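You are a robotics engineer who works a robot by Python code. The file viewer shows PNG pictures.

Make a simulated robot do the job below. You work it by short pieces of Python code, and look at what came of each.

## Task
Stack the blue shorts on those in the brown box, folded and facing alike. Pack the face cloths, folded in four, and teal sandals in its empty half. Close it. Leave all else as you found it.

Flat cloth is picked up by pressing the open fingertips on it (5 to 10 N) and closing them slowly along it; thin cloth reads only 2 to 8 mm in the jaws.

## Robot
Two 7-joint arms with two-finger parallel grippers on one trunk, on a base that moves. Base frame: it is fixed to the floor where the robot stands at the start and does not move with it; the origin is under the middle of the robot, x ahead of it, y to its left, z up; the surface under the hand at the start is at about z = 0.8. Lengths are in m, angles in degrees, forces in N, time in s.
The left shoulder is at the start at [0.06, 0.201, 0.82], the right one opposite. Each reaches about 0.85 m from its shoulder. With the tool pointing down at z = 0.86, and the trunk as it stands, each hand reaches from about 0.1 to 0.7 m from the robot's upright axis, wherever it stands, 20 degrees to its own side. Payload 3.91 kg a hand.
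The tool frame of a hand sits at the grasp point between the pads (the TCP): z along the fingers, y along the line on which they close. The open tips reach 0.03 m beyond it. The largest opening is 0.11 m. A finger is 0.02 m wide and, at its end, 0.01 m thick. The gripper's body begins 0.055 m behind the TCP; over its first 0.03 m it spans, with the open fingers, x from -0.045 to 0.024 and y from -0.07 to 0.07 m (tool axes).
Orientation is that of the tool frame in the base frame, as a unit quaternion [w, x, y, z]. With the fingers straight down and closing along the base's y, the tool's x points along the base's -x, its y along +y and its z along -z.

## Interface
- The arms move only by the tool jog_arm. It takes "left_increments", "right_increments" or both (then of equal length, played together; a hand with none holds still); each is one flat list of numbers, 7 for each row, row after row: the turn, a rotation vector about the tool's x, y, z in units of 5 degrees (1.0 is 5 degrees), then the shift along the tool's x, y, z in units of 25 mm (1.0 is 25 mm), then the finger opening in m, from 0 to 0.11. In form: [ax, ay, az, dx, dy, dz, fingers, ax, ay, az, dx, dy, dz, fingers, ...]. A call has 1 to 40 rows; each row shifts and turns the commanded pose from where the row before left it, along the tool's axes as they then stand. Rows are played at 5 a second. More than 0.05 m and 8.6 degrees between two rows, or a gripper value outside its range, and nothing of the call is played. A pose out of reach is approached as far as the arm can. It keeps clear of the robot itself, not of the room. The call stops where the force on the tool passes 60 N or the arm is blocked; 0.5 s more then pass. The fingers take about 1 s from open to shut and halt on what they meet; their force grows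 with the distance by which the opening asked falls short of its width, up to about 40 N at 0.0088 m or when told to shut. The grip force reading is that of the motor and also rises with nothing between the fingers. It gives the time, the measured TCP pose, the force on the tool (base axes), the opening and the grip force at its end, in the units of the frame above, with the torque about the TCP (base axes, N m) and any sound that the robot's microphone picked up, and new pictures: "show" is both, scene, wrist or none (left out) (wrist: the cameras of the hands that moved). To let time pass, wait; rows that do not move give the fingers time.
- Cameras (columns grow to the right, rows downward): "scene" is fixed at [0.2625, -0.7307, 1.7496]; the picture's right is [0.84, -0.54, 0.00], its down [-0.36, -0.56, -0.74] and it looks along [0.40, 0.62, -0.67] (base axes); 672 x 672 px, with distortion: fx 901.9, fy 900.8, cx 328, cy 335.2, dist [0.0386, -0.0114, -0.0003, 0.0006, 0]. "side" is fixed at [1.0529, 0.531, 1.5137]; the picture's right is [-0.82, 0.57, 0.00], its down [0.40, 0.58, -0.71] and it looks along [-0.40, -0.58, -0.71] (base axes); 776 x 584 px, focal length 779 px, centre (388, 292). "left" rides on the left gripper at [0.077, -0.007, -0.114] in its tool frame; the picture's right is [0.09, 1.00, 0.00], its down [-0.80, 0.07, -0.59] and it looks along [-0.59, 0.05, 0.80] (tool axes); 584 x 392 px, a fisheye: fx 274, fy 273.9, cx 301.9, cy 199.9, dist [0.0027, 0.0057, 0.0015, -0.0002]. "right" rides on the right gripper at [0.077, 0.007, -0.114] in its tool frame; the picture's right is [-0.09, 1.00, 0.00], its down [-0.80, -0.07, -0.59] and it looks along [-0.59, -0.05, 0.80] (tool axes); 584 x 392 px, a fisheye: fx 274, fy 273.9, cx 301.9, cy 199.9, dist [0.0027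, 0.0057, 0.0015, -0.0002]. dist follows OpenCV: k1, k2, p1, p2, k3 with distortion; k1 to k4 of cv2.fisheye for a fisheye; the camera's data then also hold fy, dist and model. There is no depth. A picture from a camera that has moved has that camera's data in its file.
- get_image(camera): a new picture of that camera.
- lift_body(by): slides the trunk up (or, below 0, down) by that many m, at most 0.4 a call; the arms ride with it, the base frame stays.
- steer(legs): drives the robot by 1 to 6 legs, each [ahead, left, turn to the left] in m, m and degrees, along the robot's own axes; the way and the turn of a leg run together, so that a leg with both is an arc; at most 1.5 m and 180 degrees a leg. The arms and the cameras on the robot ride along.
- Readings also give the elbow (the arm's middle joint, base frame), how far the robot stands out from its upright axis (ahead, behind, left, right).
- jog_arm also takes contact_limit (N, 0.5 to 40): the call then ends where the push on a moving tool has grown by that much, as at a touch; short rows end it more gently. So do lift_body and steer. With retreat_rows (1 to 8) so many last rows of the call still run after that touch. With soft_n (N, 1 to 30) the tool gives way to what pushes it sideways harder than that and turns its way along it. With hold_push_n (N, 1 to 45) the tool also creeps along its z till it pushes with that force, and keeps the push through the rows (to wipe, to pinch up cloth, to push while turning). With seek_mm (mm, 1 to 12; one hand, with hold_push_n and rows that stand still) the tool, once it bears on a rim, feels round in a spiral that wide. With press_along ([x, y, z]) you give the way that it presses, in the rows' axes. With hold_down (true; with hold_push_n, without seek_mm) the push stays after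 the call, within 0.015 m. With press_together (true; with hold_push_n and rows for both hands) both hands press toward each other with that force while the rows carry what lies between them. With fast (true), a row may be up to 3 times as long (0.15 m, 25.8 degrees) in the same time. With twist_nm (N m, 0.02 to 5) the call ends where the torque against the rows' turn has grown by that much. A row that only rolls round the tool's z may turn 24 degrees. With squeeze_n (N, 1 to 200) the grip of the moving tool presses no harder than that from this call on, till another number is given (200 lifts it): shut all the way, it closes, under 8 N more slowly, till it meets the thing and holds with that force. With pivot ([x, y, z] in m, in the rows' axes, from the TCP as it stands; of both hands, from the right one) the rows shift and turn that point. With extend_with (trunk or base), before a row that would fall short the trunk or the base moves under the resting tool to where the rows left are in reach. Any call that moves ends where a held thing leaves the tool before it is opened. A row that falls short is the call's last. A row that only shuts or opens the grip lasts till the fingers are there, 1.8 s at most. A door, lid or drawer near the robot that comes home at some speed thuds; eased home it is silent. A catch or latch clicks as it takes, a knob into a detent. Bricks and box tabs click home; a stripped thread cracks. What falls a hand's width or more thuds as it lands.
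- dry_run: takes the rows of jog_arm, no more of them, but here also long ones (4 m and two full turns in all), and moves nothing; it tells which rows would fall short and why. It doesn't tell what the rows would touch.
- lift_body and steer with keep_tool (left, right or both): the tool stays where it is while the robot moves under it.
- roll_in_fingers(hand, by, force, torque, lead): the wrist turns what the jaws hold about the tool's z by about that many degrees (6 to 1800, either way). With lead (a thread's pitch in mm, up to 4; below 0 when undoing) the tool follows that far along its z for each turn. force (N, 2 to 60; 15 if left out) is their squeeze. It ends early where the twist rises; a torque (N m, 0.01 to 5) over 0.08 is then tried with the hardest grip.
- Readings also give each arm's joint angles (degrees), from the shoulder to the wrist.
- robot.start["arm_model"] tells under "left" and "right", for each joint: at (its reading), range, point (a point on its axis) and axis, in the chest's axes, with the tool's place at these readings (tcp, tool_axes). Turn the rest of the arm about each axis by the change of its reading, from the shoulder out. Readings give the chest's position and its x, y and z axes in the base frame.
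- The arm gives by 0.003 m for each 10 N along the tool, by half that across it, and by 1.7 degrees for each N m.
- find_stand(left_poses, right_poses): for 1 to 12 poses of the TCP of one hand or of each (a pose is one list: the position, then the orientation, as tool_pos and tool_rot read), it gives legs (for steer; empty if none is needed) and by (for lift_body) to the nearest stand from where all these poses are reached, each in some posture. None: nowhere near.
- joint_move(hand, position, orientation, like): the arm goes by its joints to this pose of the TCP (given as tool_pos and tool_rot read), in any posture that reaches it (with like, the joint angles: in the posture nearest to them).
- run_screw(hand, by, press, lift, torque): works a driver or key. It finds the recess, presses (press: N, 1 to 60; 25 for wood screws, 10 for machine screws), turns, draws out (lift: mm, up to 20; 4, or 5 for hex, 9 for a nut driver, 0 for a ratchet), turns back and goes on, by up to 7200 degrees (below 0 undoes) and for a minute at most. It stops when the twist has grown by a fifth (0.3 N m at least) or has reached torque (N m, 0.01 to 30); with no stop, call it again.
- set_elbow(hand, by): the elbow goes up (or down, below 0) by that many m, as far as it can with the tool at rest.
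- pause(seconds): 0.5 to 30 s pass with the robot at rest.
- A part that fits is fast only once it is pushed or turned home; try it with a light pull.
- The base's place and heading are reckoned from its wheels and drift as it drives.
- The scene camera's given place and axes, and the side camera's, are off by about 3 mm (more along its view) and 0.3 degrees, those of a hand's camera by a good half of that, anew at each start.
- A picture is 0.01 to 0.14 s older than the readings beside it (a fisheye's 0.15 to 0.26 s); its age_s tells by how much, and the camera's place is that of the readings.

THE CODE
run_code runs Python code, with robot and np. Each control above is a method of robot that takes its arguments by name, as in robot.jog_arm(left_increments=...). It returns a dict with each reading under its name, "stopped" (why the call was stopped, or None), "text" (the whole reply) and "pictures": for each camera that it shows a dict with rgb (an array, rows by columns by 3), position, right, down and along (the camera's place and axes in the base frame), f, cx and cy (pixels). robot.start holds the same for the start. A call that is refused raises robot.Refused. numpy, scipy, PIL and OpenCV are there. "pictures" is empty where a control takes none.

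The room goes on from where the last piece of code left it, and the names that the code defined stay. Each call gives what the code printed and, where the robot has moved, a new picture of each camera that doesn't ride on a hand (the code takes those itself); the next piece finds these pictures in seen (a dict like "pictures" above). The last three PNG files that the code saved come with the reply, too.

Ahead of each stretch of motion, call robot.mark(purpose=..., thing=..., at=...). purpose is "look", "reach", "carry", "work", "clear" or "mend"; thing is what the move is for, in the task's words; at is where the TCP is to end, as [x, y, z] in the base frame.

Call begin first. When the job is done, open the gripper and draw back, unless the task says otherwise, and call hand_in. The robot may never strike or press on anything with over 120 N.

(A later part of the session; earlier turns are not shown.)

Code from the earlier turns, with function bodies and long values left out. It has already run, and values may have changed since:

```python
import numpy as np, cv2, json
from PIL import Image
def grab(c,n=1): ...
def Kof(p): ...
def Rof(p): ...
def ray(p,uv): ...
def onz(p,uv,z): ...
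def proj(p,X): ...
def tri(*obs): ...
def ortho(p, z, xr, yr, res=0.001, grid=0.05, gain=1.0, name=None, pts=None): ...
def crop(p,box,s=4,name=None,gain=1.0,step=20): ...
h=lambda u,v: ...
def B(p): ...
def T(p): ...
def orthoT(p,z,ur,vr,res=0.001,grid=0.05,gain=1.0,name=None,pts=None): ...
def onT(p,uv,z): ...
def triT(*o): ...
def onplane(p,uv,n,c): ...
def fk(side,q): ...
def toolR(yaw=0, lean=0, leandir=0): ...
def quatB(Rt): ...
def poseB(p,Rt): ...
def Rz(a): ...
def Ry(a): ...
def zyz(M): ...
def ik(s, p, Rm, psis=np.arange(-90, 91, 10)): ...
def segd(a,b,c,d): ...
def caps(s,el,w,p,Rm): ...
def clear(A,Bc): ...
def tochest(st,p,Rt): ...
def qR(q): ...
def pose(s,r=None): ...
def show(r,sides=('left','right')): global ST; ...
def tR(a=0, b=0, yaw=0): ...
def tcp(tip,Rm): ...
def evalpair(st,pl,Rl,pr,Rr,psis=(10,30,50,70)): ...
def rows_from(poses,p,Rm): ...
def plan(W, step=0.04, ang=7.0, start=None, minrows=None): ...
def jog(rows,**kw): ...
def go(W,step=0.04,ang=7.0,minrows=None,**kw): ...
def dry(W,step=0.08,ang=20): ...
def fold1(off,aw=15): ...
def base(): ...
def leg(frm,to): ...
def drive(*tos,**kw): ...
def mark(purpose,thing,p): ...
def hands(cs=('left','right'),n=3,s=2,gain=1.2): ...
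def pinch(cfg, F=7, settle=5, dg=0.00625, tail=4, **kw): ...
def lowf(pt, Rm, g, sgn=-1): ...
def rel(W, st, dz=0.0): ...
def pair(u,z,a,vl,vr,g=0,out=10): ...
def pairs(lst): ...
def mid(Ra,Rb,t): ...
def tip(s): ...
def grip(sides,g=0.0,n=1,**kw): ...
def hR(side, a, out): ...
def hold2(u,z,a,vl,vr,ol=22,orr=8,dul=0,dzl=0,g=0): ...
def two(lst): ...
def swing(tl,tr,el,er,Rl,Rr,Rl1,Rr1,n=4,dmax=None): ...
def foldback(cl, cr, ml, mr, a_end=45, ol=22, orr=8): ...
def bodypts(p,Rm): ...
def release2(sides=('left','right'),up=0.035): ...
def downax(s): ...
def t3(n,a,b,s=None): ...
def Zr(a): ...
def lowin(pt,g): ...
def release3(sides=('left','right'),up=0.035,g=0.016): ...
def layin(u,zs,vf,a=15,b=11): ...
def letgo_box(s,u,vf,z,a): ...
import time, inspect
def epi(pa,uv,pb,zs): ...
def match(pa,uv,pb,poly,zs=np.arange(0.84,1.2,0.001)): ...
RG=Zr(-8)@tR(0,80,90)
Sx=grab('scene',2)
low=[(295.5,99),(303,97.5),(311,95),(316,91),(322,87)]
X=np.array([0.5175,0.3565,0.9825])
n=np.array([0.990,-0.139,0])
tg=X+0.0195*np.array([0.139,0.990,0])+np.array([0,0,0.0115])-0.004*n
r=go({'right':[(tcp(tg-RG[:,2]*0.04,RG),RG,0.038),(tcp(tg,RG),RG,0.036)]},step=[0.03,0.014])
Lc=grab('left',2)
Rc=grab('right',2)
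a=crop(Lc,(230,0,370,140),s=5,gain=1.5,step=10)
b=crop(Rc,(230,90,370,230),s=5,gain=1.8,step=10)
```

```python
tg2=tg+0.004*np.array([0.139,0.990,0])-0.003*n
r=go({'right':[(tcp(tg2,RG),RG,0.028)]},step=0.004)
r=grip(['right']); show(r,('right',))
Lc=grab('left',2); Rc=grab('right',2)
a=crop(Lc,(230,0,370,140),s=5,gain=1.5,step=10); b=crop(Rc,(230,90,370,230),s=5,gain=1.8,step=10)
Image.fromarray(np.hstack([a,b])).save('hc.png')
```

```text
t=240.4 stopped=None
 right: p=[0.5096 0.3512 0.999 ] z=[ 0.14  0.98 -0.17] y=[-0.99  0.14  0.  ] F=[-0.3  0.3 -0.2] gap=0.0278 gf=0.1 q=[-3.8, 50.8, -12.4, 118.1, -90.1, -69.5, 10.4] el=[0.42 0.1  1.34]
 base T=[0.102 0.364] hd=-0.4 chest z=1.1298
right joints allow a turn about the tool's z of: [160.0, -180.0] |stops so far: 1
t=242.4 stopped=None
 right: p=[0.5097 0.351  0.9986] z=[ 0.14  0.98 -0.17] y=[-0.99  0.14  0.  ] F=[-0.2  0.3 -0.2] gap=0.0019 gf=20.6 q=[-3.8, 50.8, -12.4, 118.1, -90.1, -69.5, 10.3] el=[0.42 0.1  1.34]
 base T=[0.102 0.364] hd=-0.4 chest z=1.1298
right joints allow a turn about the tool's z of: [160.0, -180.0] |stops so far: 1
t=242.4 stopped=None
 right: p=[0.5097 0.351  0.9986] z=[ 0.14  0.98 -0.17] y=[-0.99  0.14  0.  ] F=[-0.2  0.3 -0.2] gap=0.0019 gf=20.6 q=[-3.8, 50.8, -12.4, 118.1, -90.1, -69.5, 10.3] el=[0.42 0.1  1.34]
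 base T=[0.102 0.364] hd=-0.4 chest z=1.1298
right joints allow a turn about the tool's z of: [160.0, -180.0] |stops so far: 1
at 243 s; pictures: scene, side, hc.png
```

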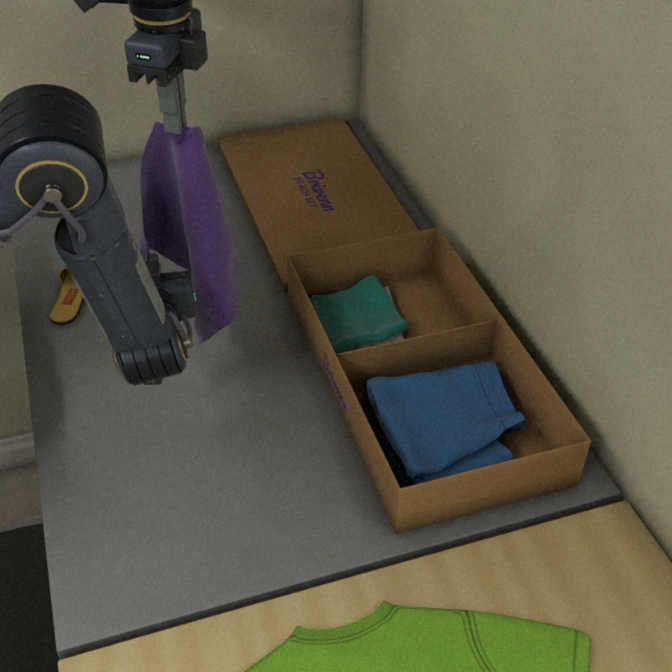

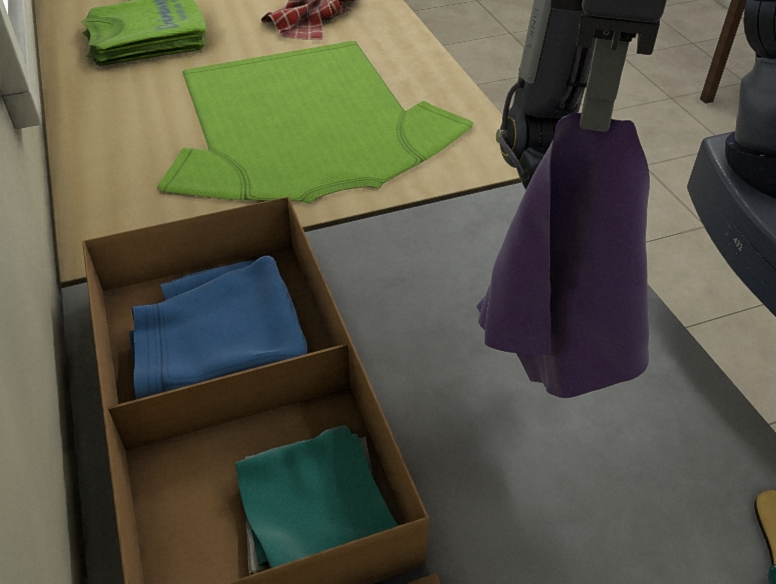

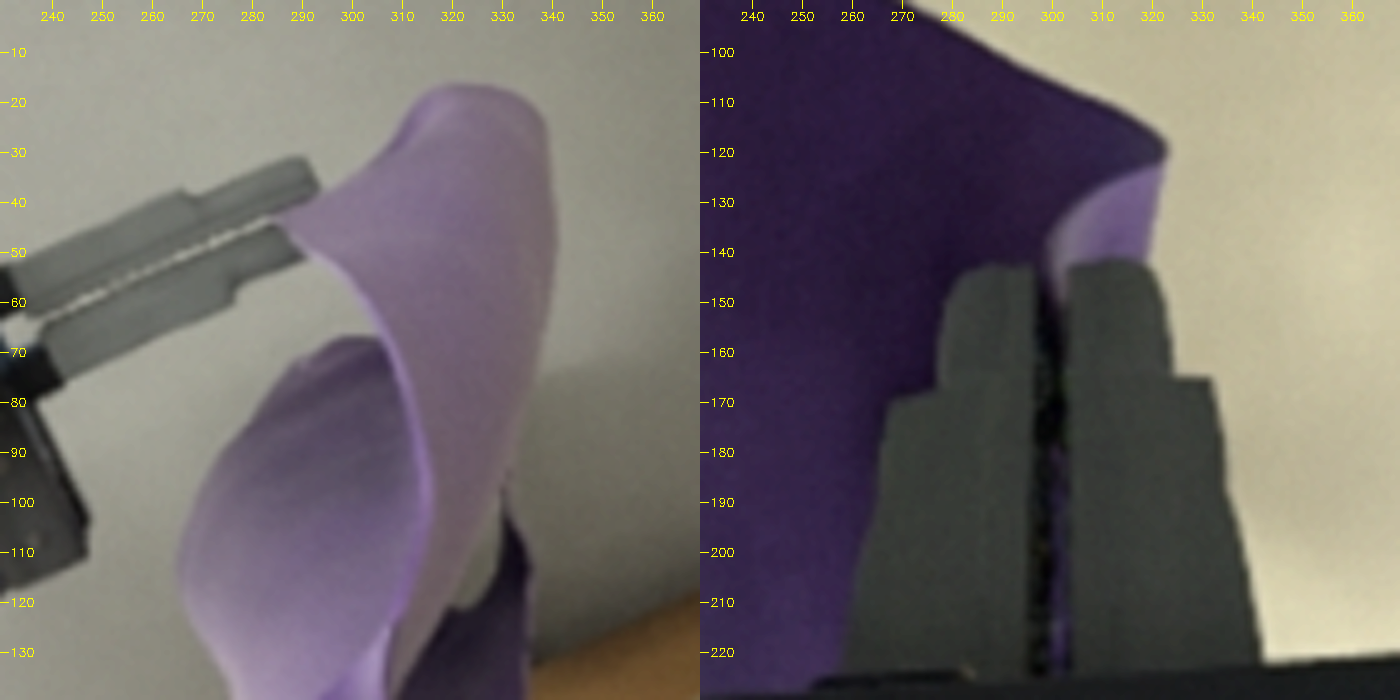

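```python
sep=0.229; eL,eR=hold2(0.485,1.09,0,0.44,0.44-sep,ol=20)
Ws=swing(tip('left'),tip('right'),eL[0]+eL[1][:,2]*0.03,eR[0]+eR[1][:,2]*0.03,pose('left')[1],pose('right')[1],eL[1],eR[1],n=5)
r=dry(Ws)
if 'every row' in r['text']:
    mark('work','purple face cloth',eR[0])
    r=go(Ws,step=0.025,ang=6.5); show(r)
    Hh=hands()
```

```text
7 rows: every row is in reach
t=247.0 stopped=None
 left: p=[0.4855 0.451  1.118 ] z=[ 0.   -0.35 -0.94] y=[-1.  0. -0.] F=[-0.1 -0.   0.4] gap=0.0022 gf=21.2 q=[-27.3, 13.4, -12.1, 110.4, 3.7, 56.1, 103.6] el=[0.23 0.64 1.45]
 right: p=[0.4853 0.2081 1.1208] z=[ 0.    0.13 -0.99] y=[-1. -0. -0.] F=[-0.2  0.4 -0.6] gap=0.0019 gf=20.2 q=[-73.4, 28.2, -75.3, 108.7, -163.8, -64.3, 82.2] el=[0.2  0.2  1.46]
 base T=[0.102 0.364] hd=-0.4 chest z=1.13
left joints allow a turn about the tool's z of: [290.0, -70.0] |right joints allow a turn about the tool's z of: [140.0, -250.0] |stops so far: 1
t=247.0 stopped=None
 left: p=[0.4855 0.451  1.118 ] z=[ 0.   -0.35 -0.94] y=[-1.  0. -0.] F=[-0.1 -0.   0.4] gap=0.0022 gf=21.2 q=[-27.3, 13.4, -12.1, 110.4, 3.7, 56.1, 103.6] el=[0.23 0.64 1.45]
 right: p=[0.4853 0.2081 1.1208] z=[ 0.    0.13 -0.99] y=[-1. -0. -0.] F=[-0.2  0.4 -0.6] gap=0.0019 gf=20.2 q=[-73.4, 28.2, -75.3, 108.7, -163.8, -64.3, 82.2] el=[0.2  0.2  1.46]
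 base T=[0.102 0.364] hd=-0.4 chest z=1.13
left joints allow a turn about the tool's z of: [290.0, -70.0] |right joints allow a turn about the tool's z of: [140.0, -250.0] |stops so far: 1
at 248 s; pictures: scene, side, left.png, right.png
```

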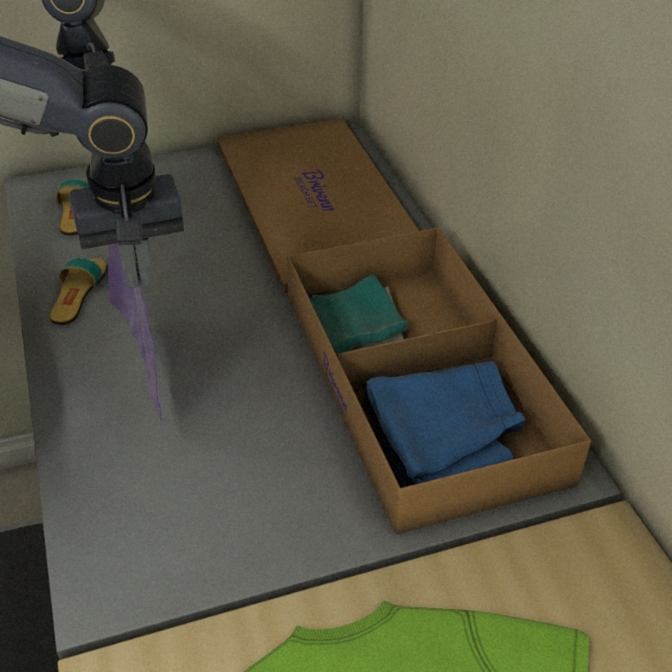

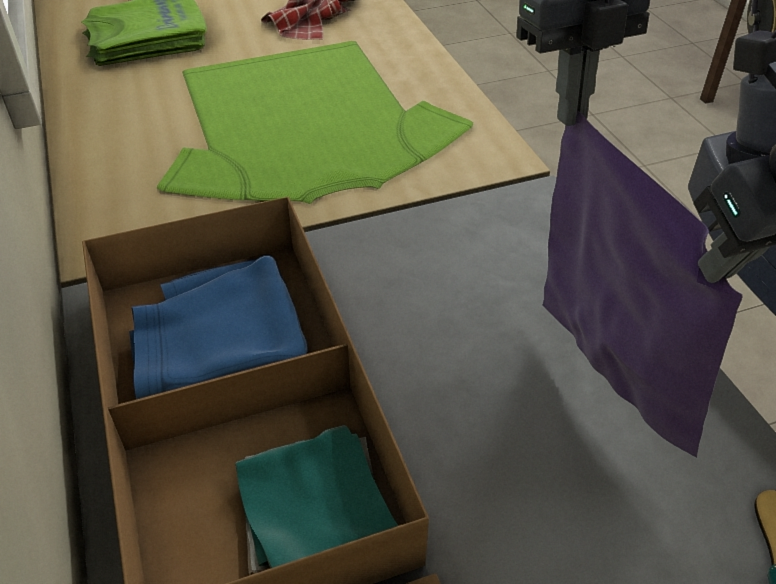

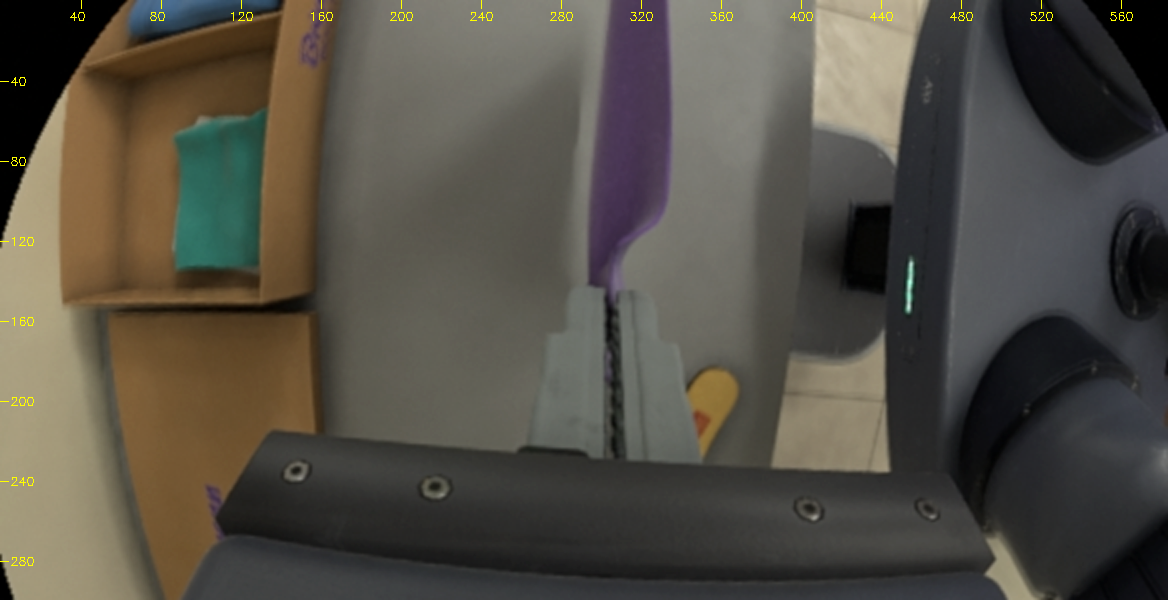

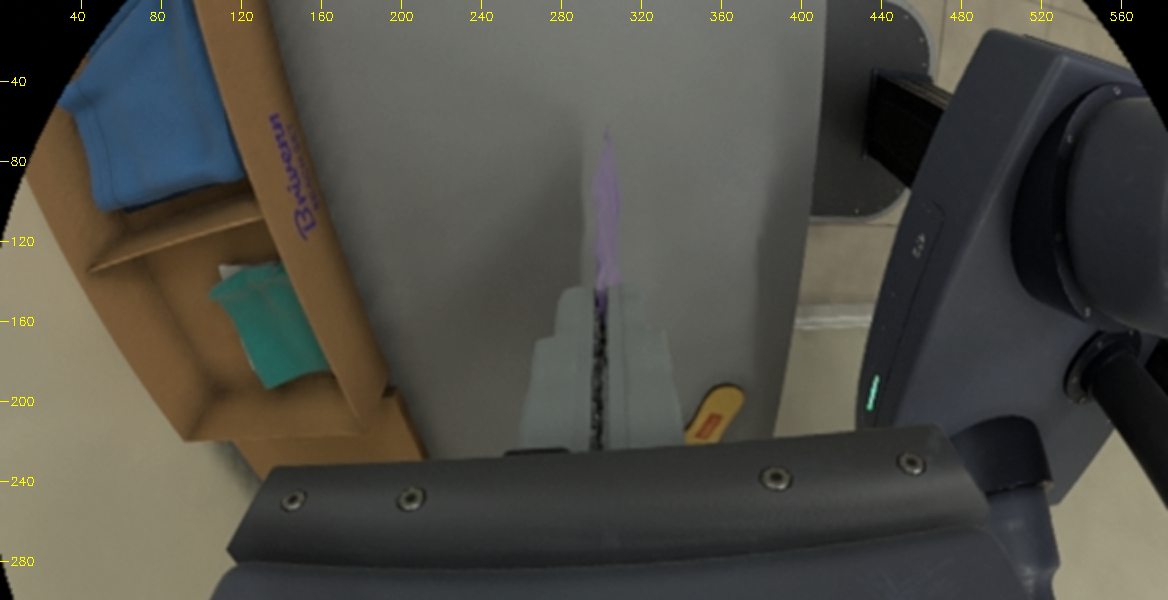

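```python
time.sleep(2)
D=grab('side',2); crop(D,(520,90,776,480),s=3,gain=1.6,name='D.png')
def onU(p,uv,u):
    o=T(np.array(p['position'])); q=T(onz(p,uv,0.9)); d=q-o; return (o+d*(u-o[0])/d[0]).round(4)
for nm,uv in (('br',(543,302)),('bl',(697,457)),('tl',(742,294)),('tr',(566,126))): print(nm,onU(D,uv,0.485))
print('tips seen',proj(D,B(tip('left'))),proj(D,B(tip('right'))))
Wl={'left':[],'right':[]}
for u,z in ((0.498,1.048),(0.553,1.008),(0.622,0.957),(0.682,0.917)):
    a,b=hold2(u,z,0,0.44,0.44-sep,ol=20); Wl['left'].append(a); Wl['right'].append(b)
r=dry(Wl)
Wt={s:list(Wl[s]) for s in Wl}
for (u,z,a) in ((0.62,0.917,13),(0.56,0.89,25),(0.51,0.85,37),(0.485,0.815,42)):
    A,Bq=hold2(u,z,a,0.44,0.44-sep,ol=17); Wt['left'].append(A); Wt['right'].append(Bq)
r=dry(Wt)
```

```text
br [0.485  0.2257 0.8429]
bl [0.485  0.5024 0.9067]
tl [0.485  0.4746 1.0905]
tr [0.485  0.2054 1.0773]
tips seen [[713.6768 266.3647]] [[571.0693 117.6341]]
4 rows: every row is in reach
7 rows: every row is in reach
at 248 s; pictures: scene, side, D.png
```

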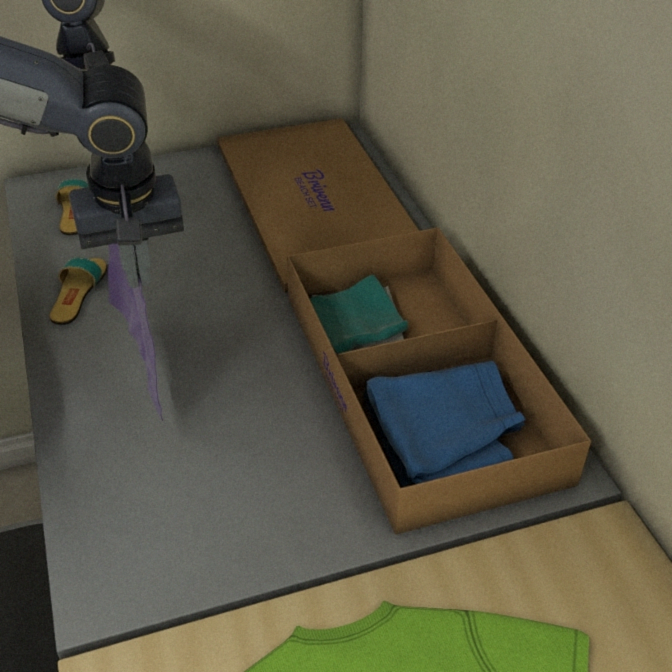

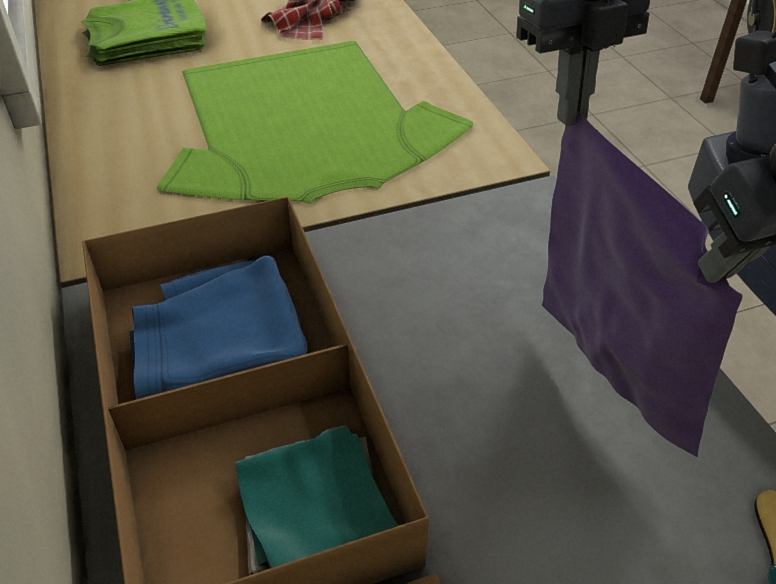

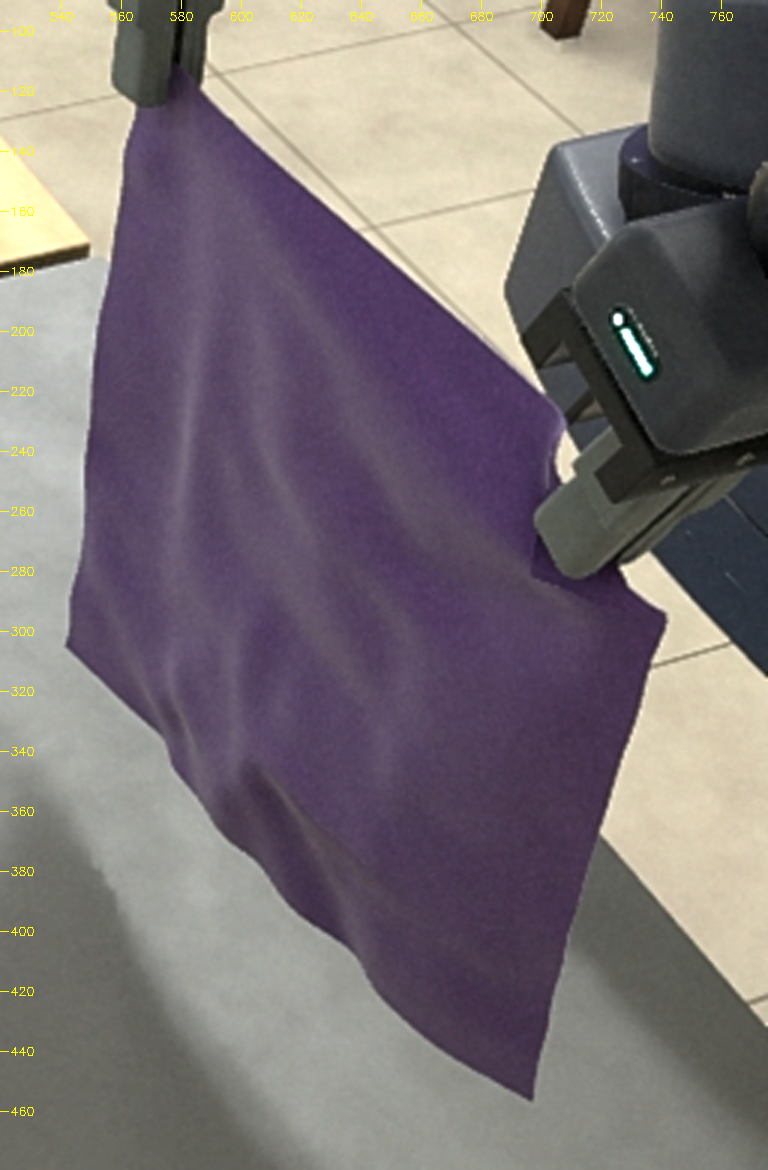

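```python
mark('work','purple face cloth',Wl['right'][-1][0])
r=go(Wl,step=0.022); show(r)
Hh=hands()
```

```text
t=251.6 stopped=None
 left: p=[0.6829 0.449  0.9448] z=[-0.   -0.34 -0.94] y=[-1.    0.01  0.  ] F=[ 0.1 -0.2  0.3] gap=0.0022 gf=20.7 q=[-10.5, 56.0, -10.4, 73.4, 10.5, 51.3, 88.1] el=[0.44 0.58 1.32]
 right: p=[0.6814 0.2081 0.9459] z=[-0.    0.14 -0.99] y=[-1. -0.  0.] F=[-0.6 -0.2 -0.4] gap=0.0019 gf=20.0 q=[-31.5, 67.3, -56.1, 73.4, -135.9, -62.5, 66.5] el=[0.42 0.27 1.31]
 base T=[0.102 0.364] hd=-0.4 chest z=1.1304
left joints allow a turn about the tool's z of: [300.0, -110.0] |right joints allow a turn about the tool's z of: [110.0, -250.0] |stops so far: 1
t=251.6 stopped=None
 left: p=[0.6829 0.449  0.9448] z=[-0.   -0.34 -0.94] y=[-1.    0.01  0.  ] F=[ 0.1 -0.2  0.3] gap=0.0022 gf=20.7 q=[-10.5, 56.0, -10.4, 73.4, 10.5, 51.3, 88.1] el=[0.44 0.58 1.32]
 right: p=[0.6814 0.2081 0.9459] z=[-0.    0.14 -0.99] y=[-1. -0.  0.] F=[-0.6 -0.2 -0.4] gap=0.0019 gf=20.0 q=[-31.5, 67.3, -56.1, 73.4, -135.9, -62.5, 66.5] el=[0.42 0.27 1.31]
 base T=[0.102 0.364] hd=-0.4 chest z=1.1304
left joints allow a turn about the tool's z of: [300.0, -110.0] |right joints allow a turn about the tool's z of: [110.0, -250.0] |stops so far: 1
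at 252 s; pictures: scene, side, left.png, right.png
```

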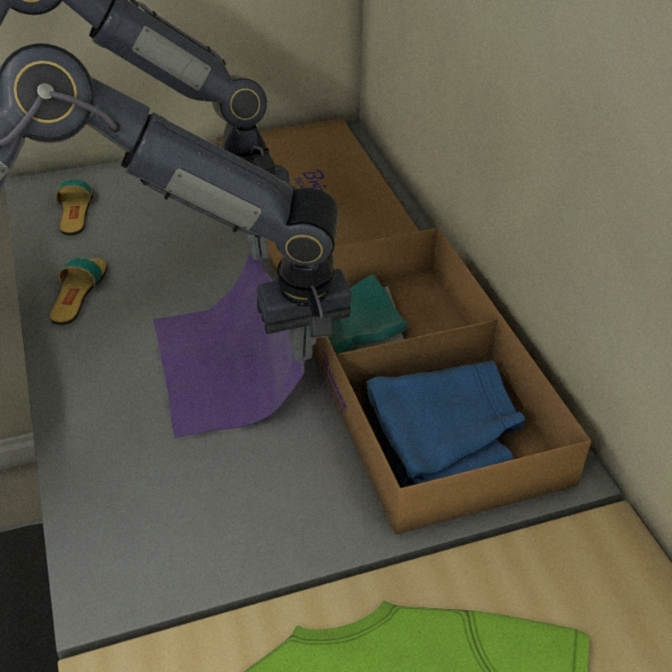

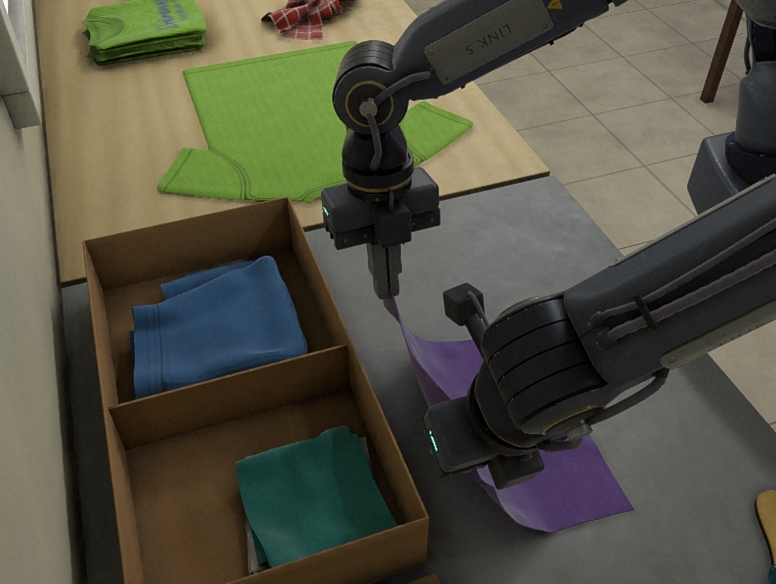

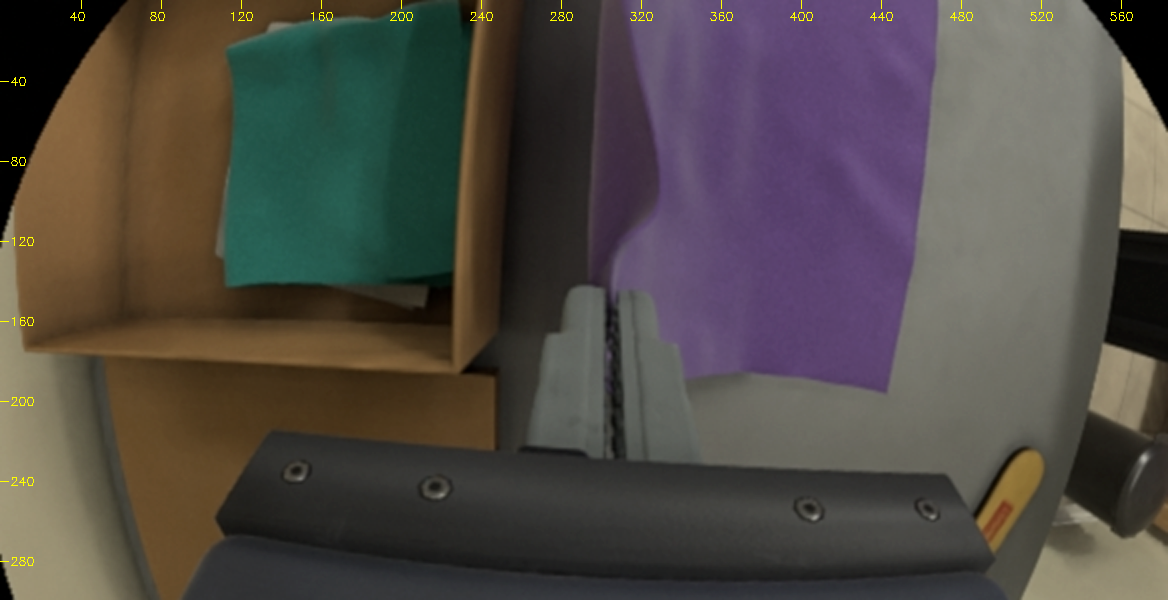

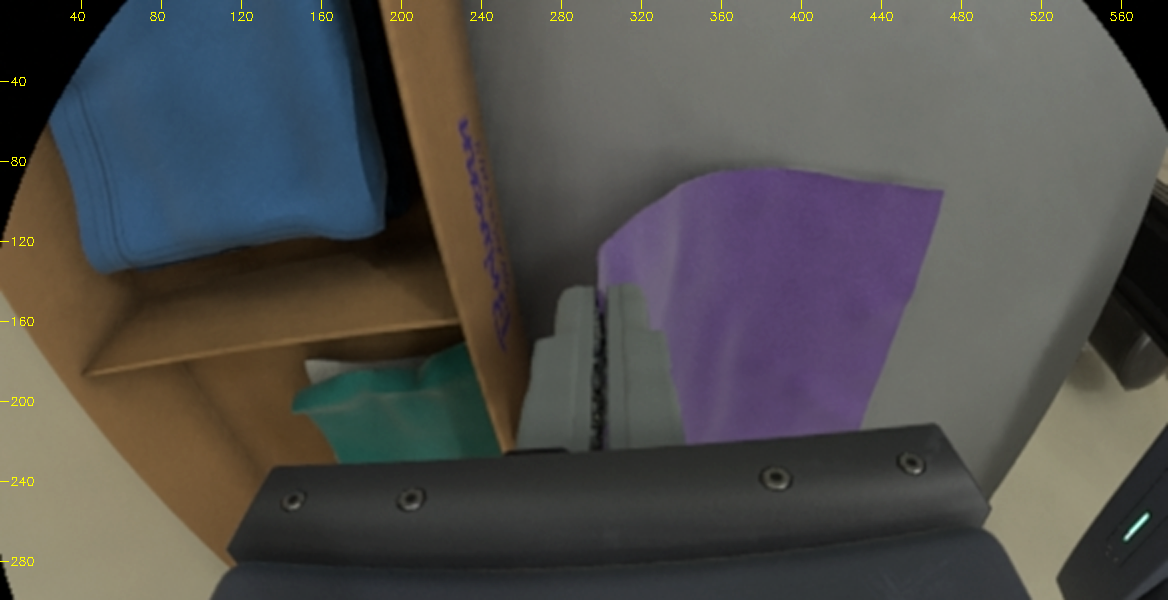

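```python
cl=onT(Hh['left'],(443.5,196),0.802); cr=onT(Hh['right'],(471.5,94.5),0.802); print(cl,cr,np.linalg.norm(cl-cr))
print(onT(seen['scene'],(154,319),0.802),onT(seen['scene'],(175,437),0.802),onT(seen['side'],(634,510),0.802))
print(onT(Hh['left'],(360,186),0.803),onT(Hh['right'],(385,84),0.803))
Wf=foldback(cl,cr,(0.024,0.026),(0.013,0.008),a_end=42,ol=17)
for s in Wf: print(s,[ (w[0]+w[1][:,2]*0.03).round(3) for w in Wf[s]])
r=dry(Wf)
```

```text
[0.5093 0.4805 0.802 ] [0.4995 0.2186 0.802 ] 0.2620832882882844
[0.5173 0.4864 0.802 ] [0.5003 0.2266 0.802 ] [0.5137 0.4857 0.802 ]
[0.6145 0.4768 0.803 ] [0.6004 0.2102 0.803 ]
left [array([0.638, 0.444, 0.917]), array([0.593, 0.448, 0.891]), array([0.556, 0.452, 0.849]), array([0.533, 0.454, 0.815])]
right [array([0.631, 0.217, 0.916]), array([0.58 , 0.221, 0.891]), array([0.538, 0.224, 0.848]), array([0.512, 0.227, 0.815])]
3 rows: every row is in reach
at 252 s; pictures: scene, side
```

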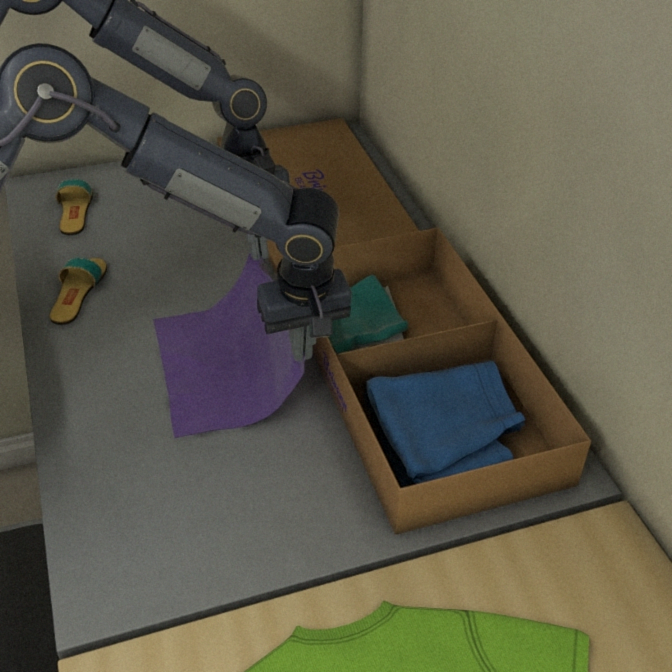

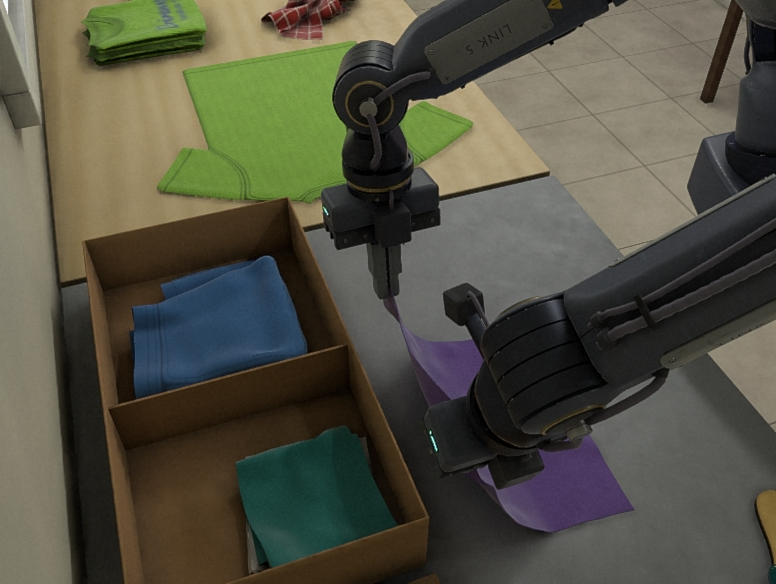

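```python
mark('work','purple face cloth',Wf['right'][-1][0])
r=go(Wf,step=[0.022,0.022,0.018,0.012]); show(r)
Hh=hands()
```

```text
t=255.3 stopped=None
 left: p=[0.5139 0.4621 0.8366] z=[ 0.64 -0.29 -0.71] y=[-0.74 -0.   -0.67] F=[-0.2  1.4  0.8] gap=0.0022 gf=21.2 q=[1.5, 63.8, -1.9, 131.6, -5.3, -55.6, 79.5] el=[0.46 0.62 1.27]
 right: p=[0.4929 0.2226 0.8368] z=[ 0.66  0.14 -0.73] y=[-0.74  0.   -0.67] F=[ 0.2  0.6 -0.3] gap=0.0019 gf=19.5 q=[-48.3, 88.0, -46.4, 135.9, -9.5, -65.8, -39.7] el=[0.38 0.39 1.23]
 base T=[0.102 0.364] hd=-0.4 chest z=1.1298
left joints allow a turn about the tool's z of: [70.0, -200.0] |right joints allow a turn about the tool's z of: [360.0, -70.0] |stops so far: 1
t=255.3 stopped=None
 left: p=[0.5139 0.4621 0.8366] z=[ 0.64 -0.29 -0.71] y=[-0.74 -0.   -0.67] F=[-0.2  1.4  0.8] gap=0.0022 gf=21.2 q=[1.5, 63.8, -1.9, 131.6, -5.3, -55.6, 79.5] el=[0.46 0.62 1.27]
 right: p=[0.4929 0.2226 0.8368] z=[ 0.66  0.14 -0.73] y=[-0.74  0.   -0.67] F=[ 0.2  0.6 -0.3] gap=0.0019 gf=19.5 q=[-48.3, 88.0, -46.4, 135.9, -9.5, -65.8, -39.7] el=[0.38 0.39 1.23]
 base T=[0.102 0.364] hd=-0.4 chest z=1.1298
left joints allow a turn about the tool's z of: [70.0, -200.0] |right joints allow a turn about the tool's z of: [360.0, -70.0] |stops so far: 1
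at 255 s; pictures: scene, side, left.png, right.png
```

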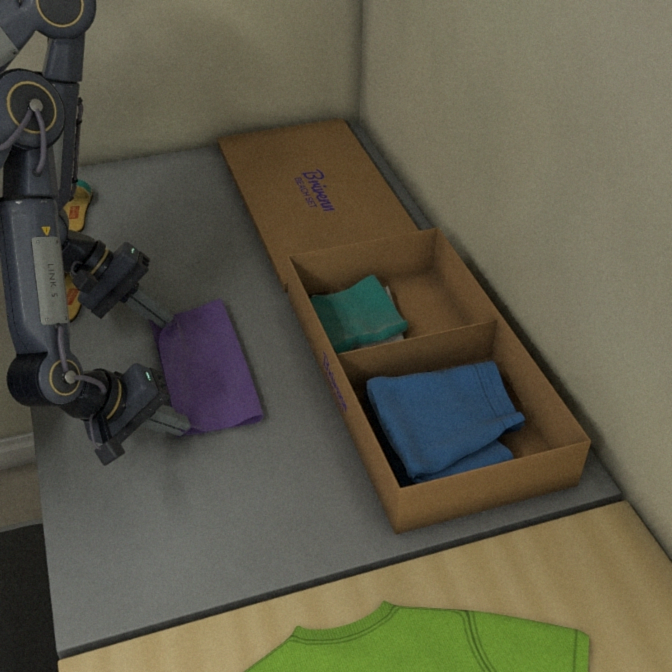

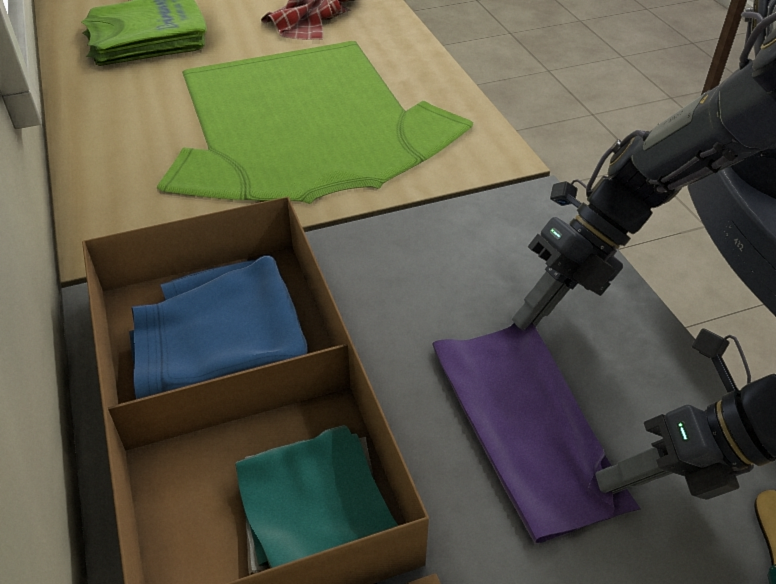

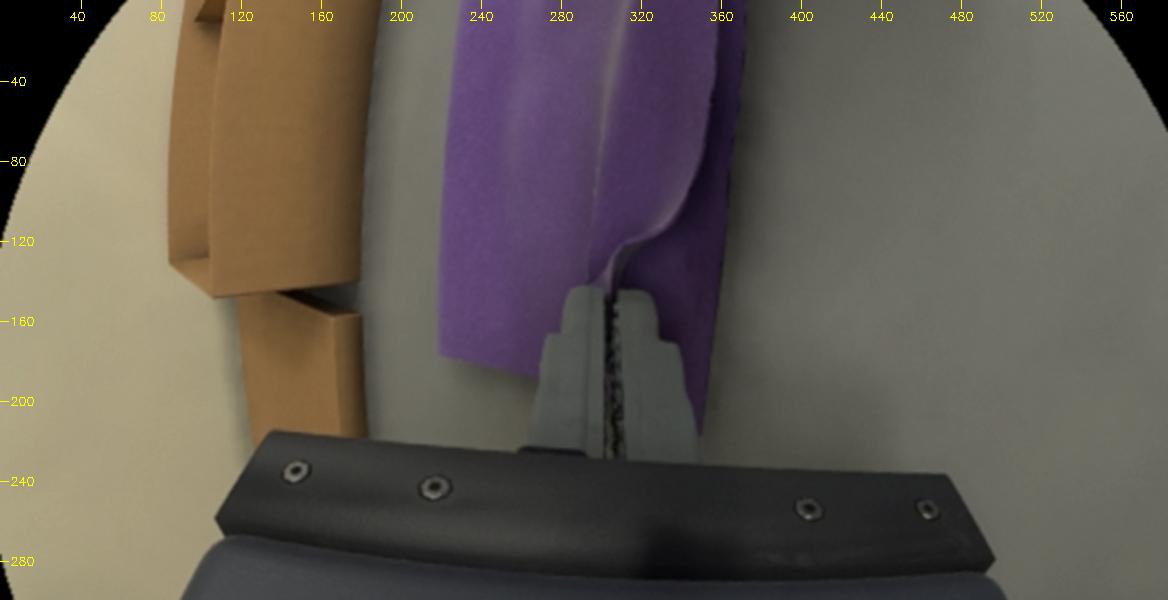

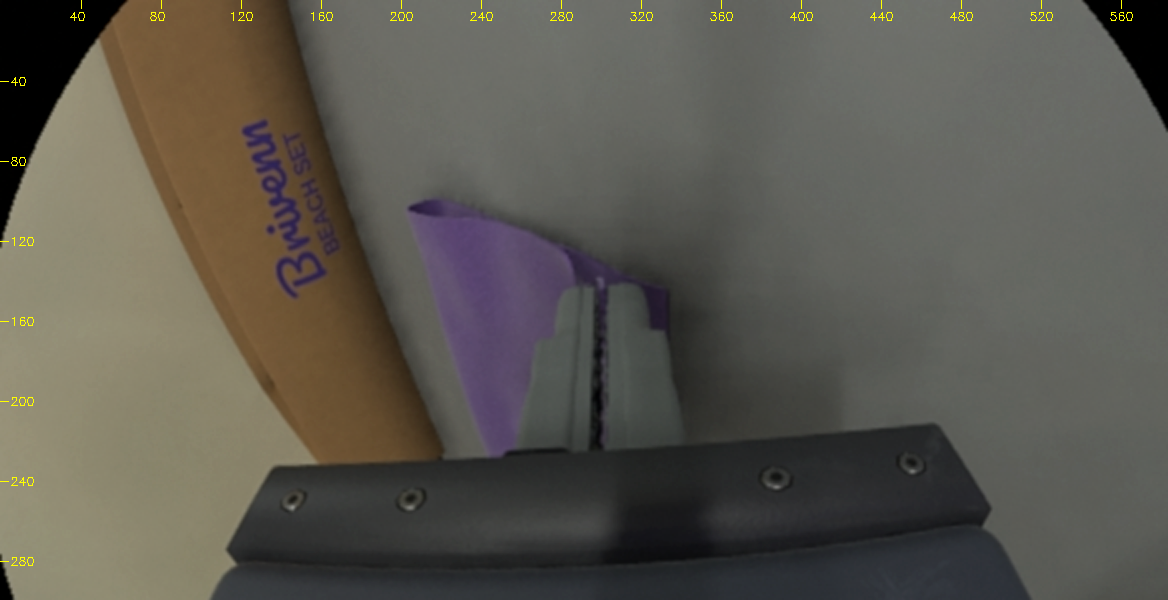

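```python
Wr=release3(); r=dry(Wr)
mark('clear','purple face cloth',Wr['left'][-1][0])
r=go(Wr,step=[0.0015,0.002,0.01,0.02]); show(r)
Hh=hands()
orthoT(seen['side'],0.805,(0.45,0.72),(0.15,0.55),0.0005,0.02,1.5,'o.png');
```

```text
2 rows: every row is in reach
t=258.0 stopped=None
 left: p=[0.481  0.4797 0.8769] z=[ 0.64 -0.3  -0.71] y=[-0.74 -0.   -0.67] F=[0.1 1.3 0.8] gap=0.0297 gf=0.1 q=[2.9, 55.7, -2.2, 141.2, -6.8, -56.9, 78.9] el=[0.44 0.64 1.3 ]
 right: p=[0.458  0.2147 0.8771] z=[ 0.66  0.14 -0.73] y=[-0.74  0.   -0.67] F=[-0.3  0.3 -0.3] gap=0.03 gf=0.0 q=[-51.7, 83.5, -49.0, 145.7, -11.8, -69.9, -40.0] el=[0.37 0.39 1.26]
 base T=[0.102 0.364] hd=-0.4 chest z=1.1303
left joints allow a turn about the tool's z of: [80.0, -210.0] |right joints allow a turn about the tool's z of: [360.0, -60.0] |stops so far: 1
t=258.0 stopped=None
 left: p=[0.481  0.4797 0.8769] z=[ 0.64 -0.3  -0.71] y=[-0.74 -0.   -0.67] F=[0.1 1.3 0.8] gap=0.0297 gf=0.1 q=[2.9, 55.7, -2.2, 141.2, -6.8, -56.9, 78.9] el=[0.44 0.64 1.3 ]
 right: p=[0.458  0.2147 0.8771] z=[ 0.66  0.14 -0.73] y=[-0.74  0.   -0.67] F=[-0.3  0.3 -0.3] gap=0.03 gf=0.0 q=[-51.7, 83.5, -49.0, 145.7, -11.8, -69.9, -40.0] el=[0.37 0.39 1.26]
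 base T=[0.102 0.364] hd=-0.4 chest z=1.1303
left joints allow a turn about the tool's z of: [80.0, -210.0] |right joints allow a turn about the tool's z of: [360.0, -60.0] |stops so far: 1
at 258 s; pictures: scene, side, left.png, right.png, o.png
```

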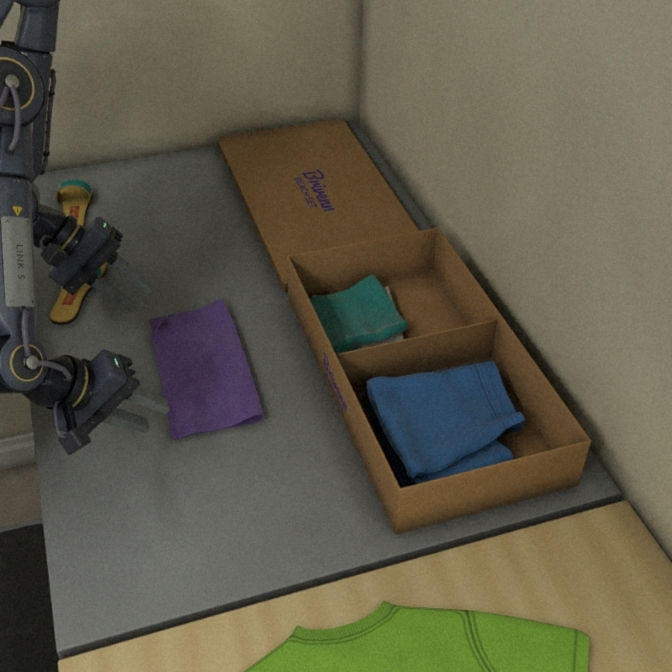

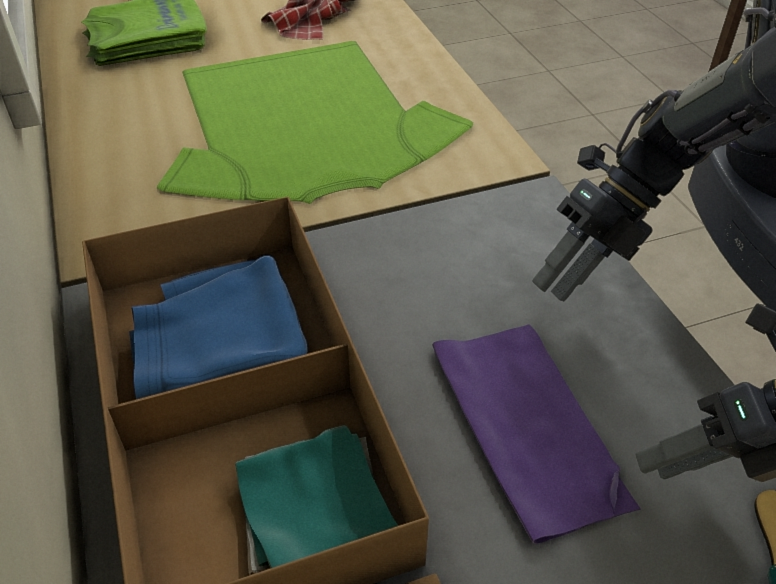

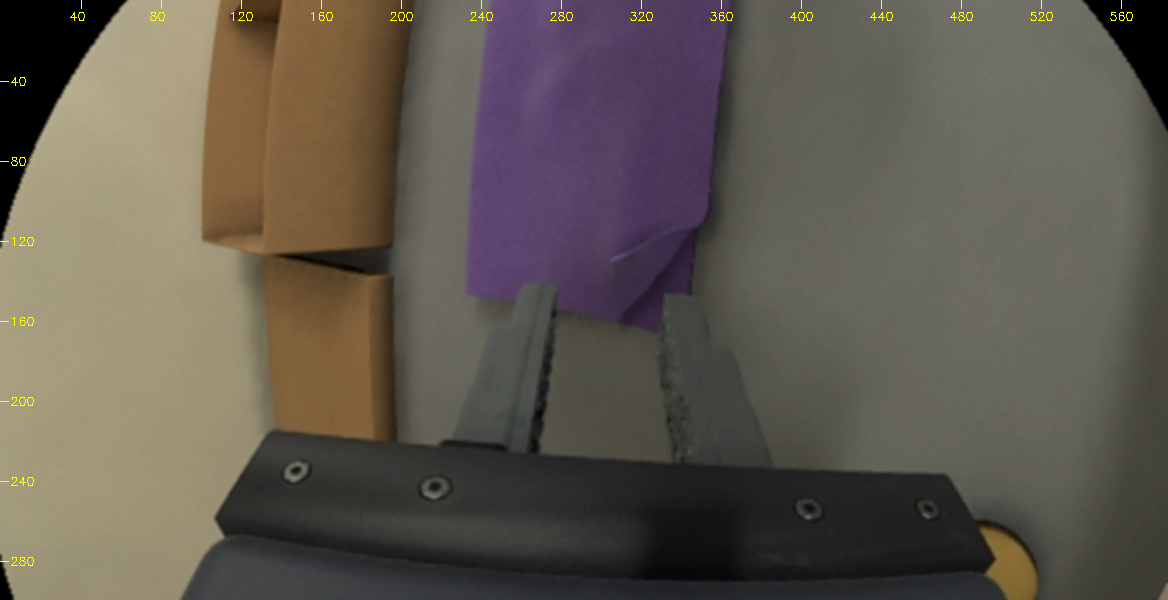

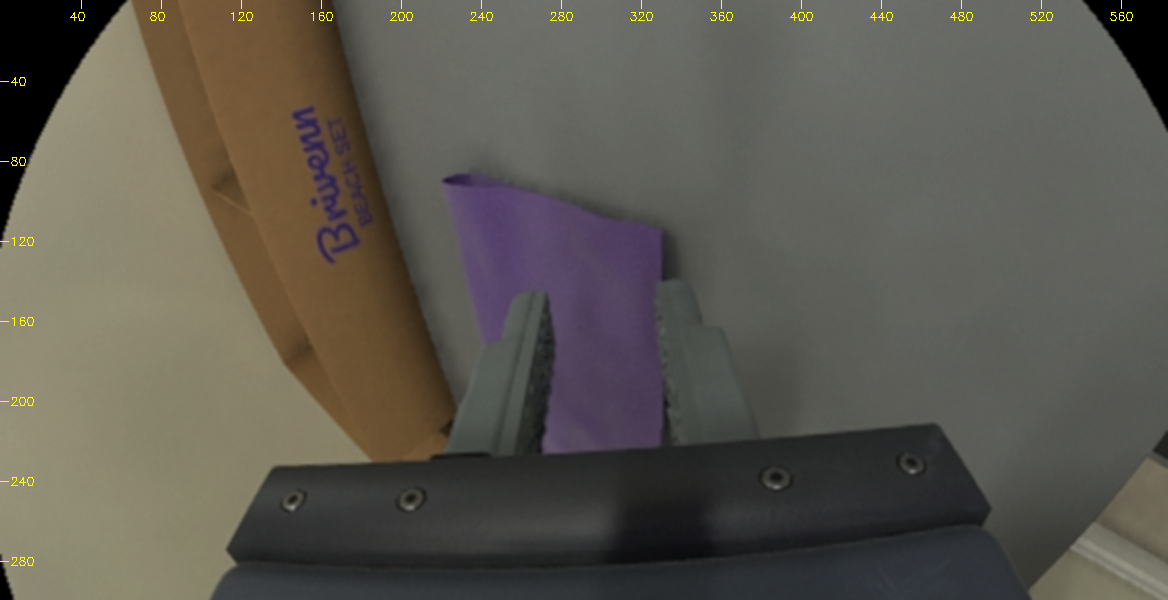

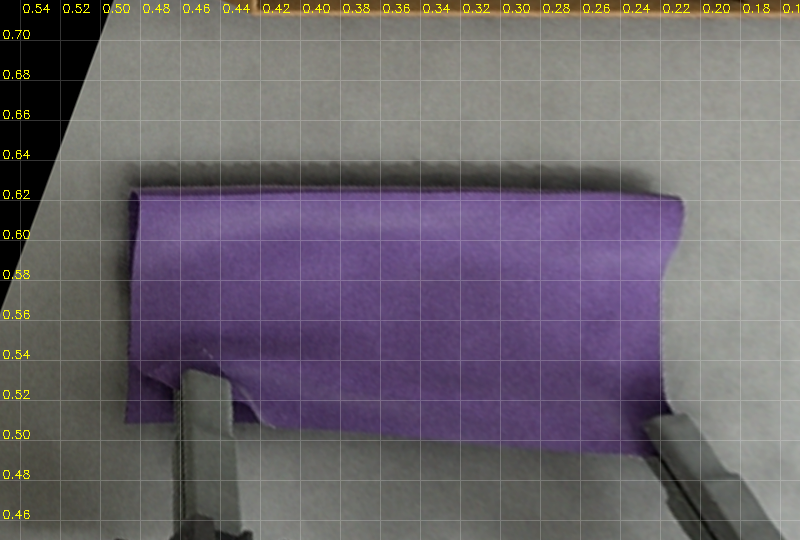

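```python
time.sleep(2)
D=grab('side',3); Sx=grab('scene',3); Lc=grab('left',3)
a=crop(D,(570,440,660,540),s=6,gain=2.0,step=10); b=crop(Sx,(130,280,220,380),s=6,gain=2.0,step=10)
Image.fromarray(np.hstack([a,b])).save('fix.png')
crop(Lc,(270,80,380,180),s=7,gain=2.0,step=10,name='l.png');
```

```text
at 258 s; pictures: fix.png, l.png
```

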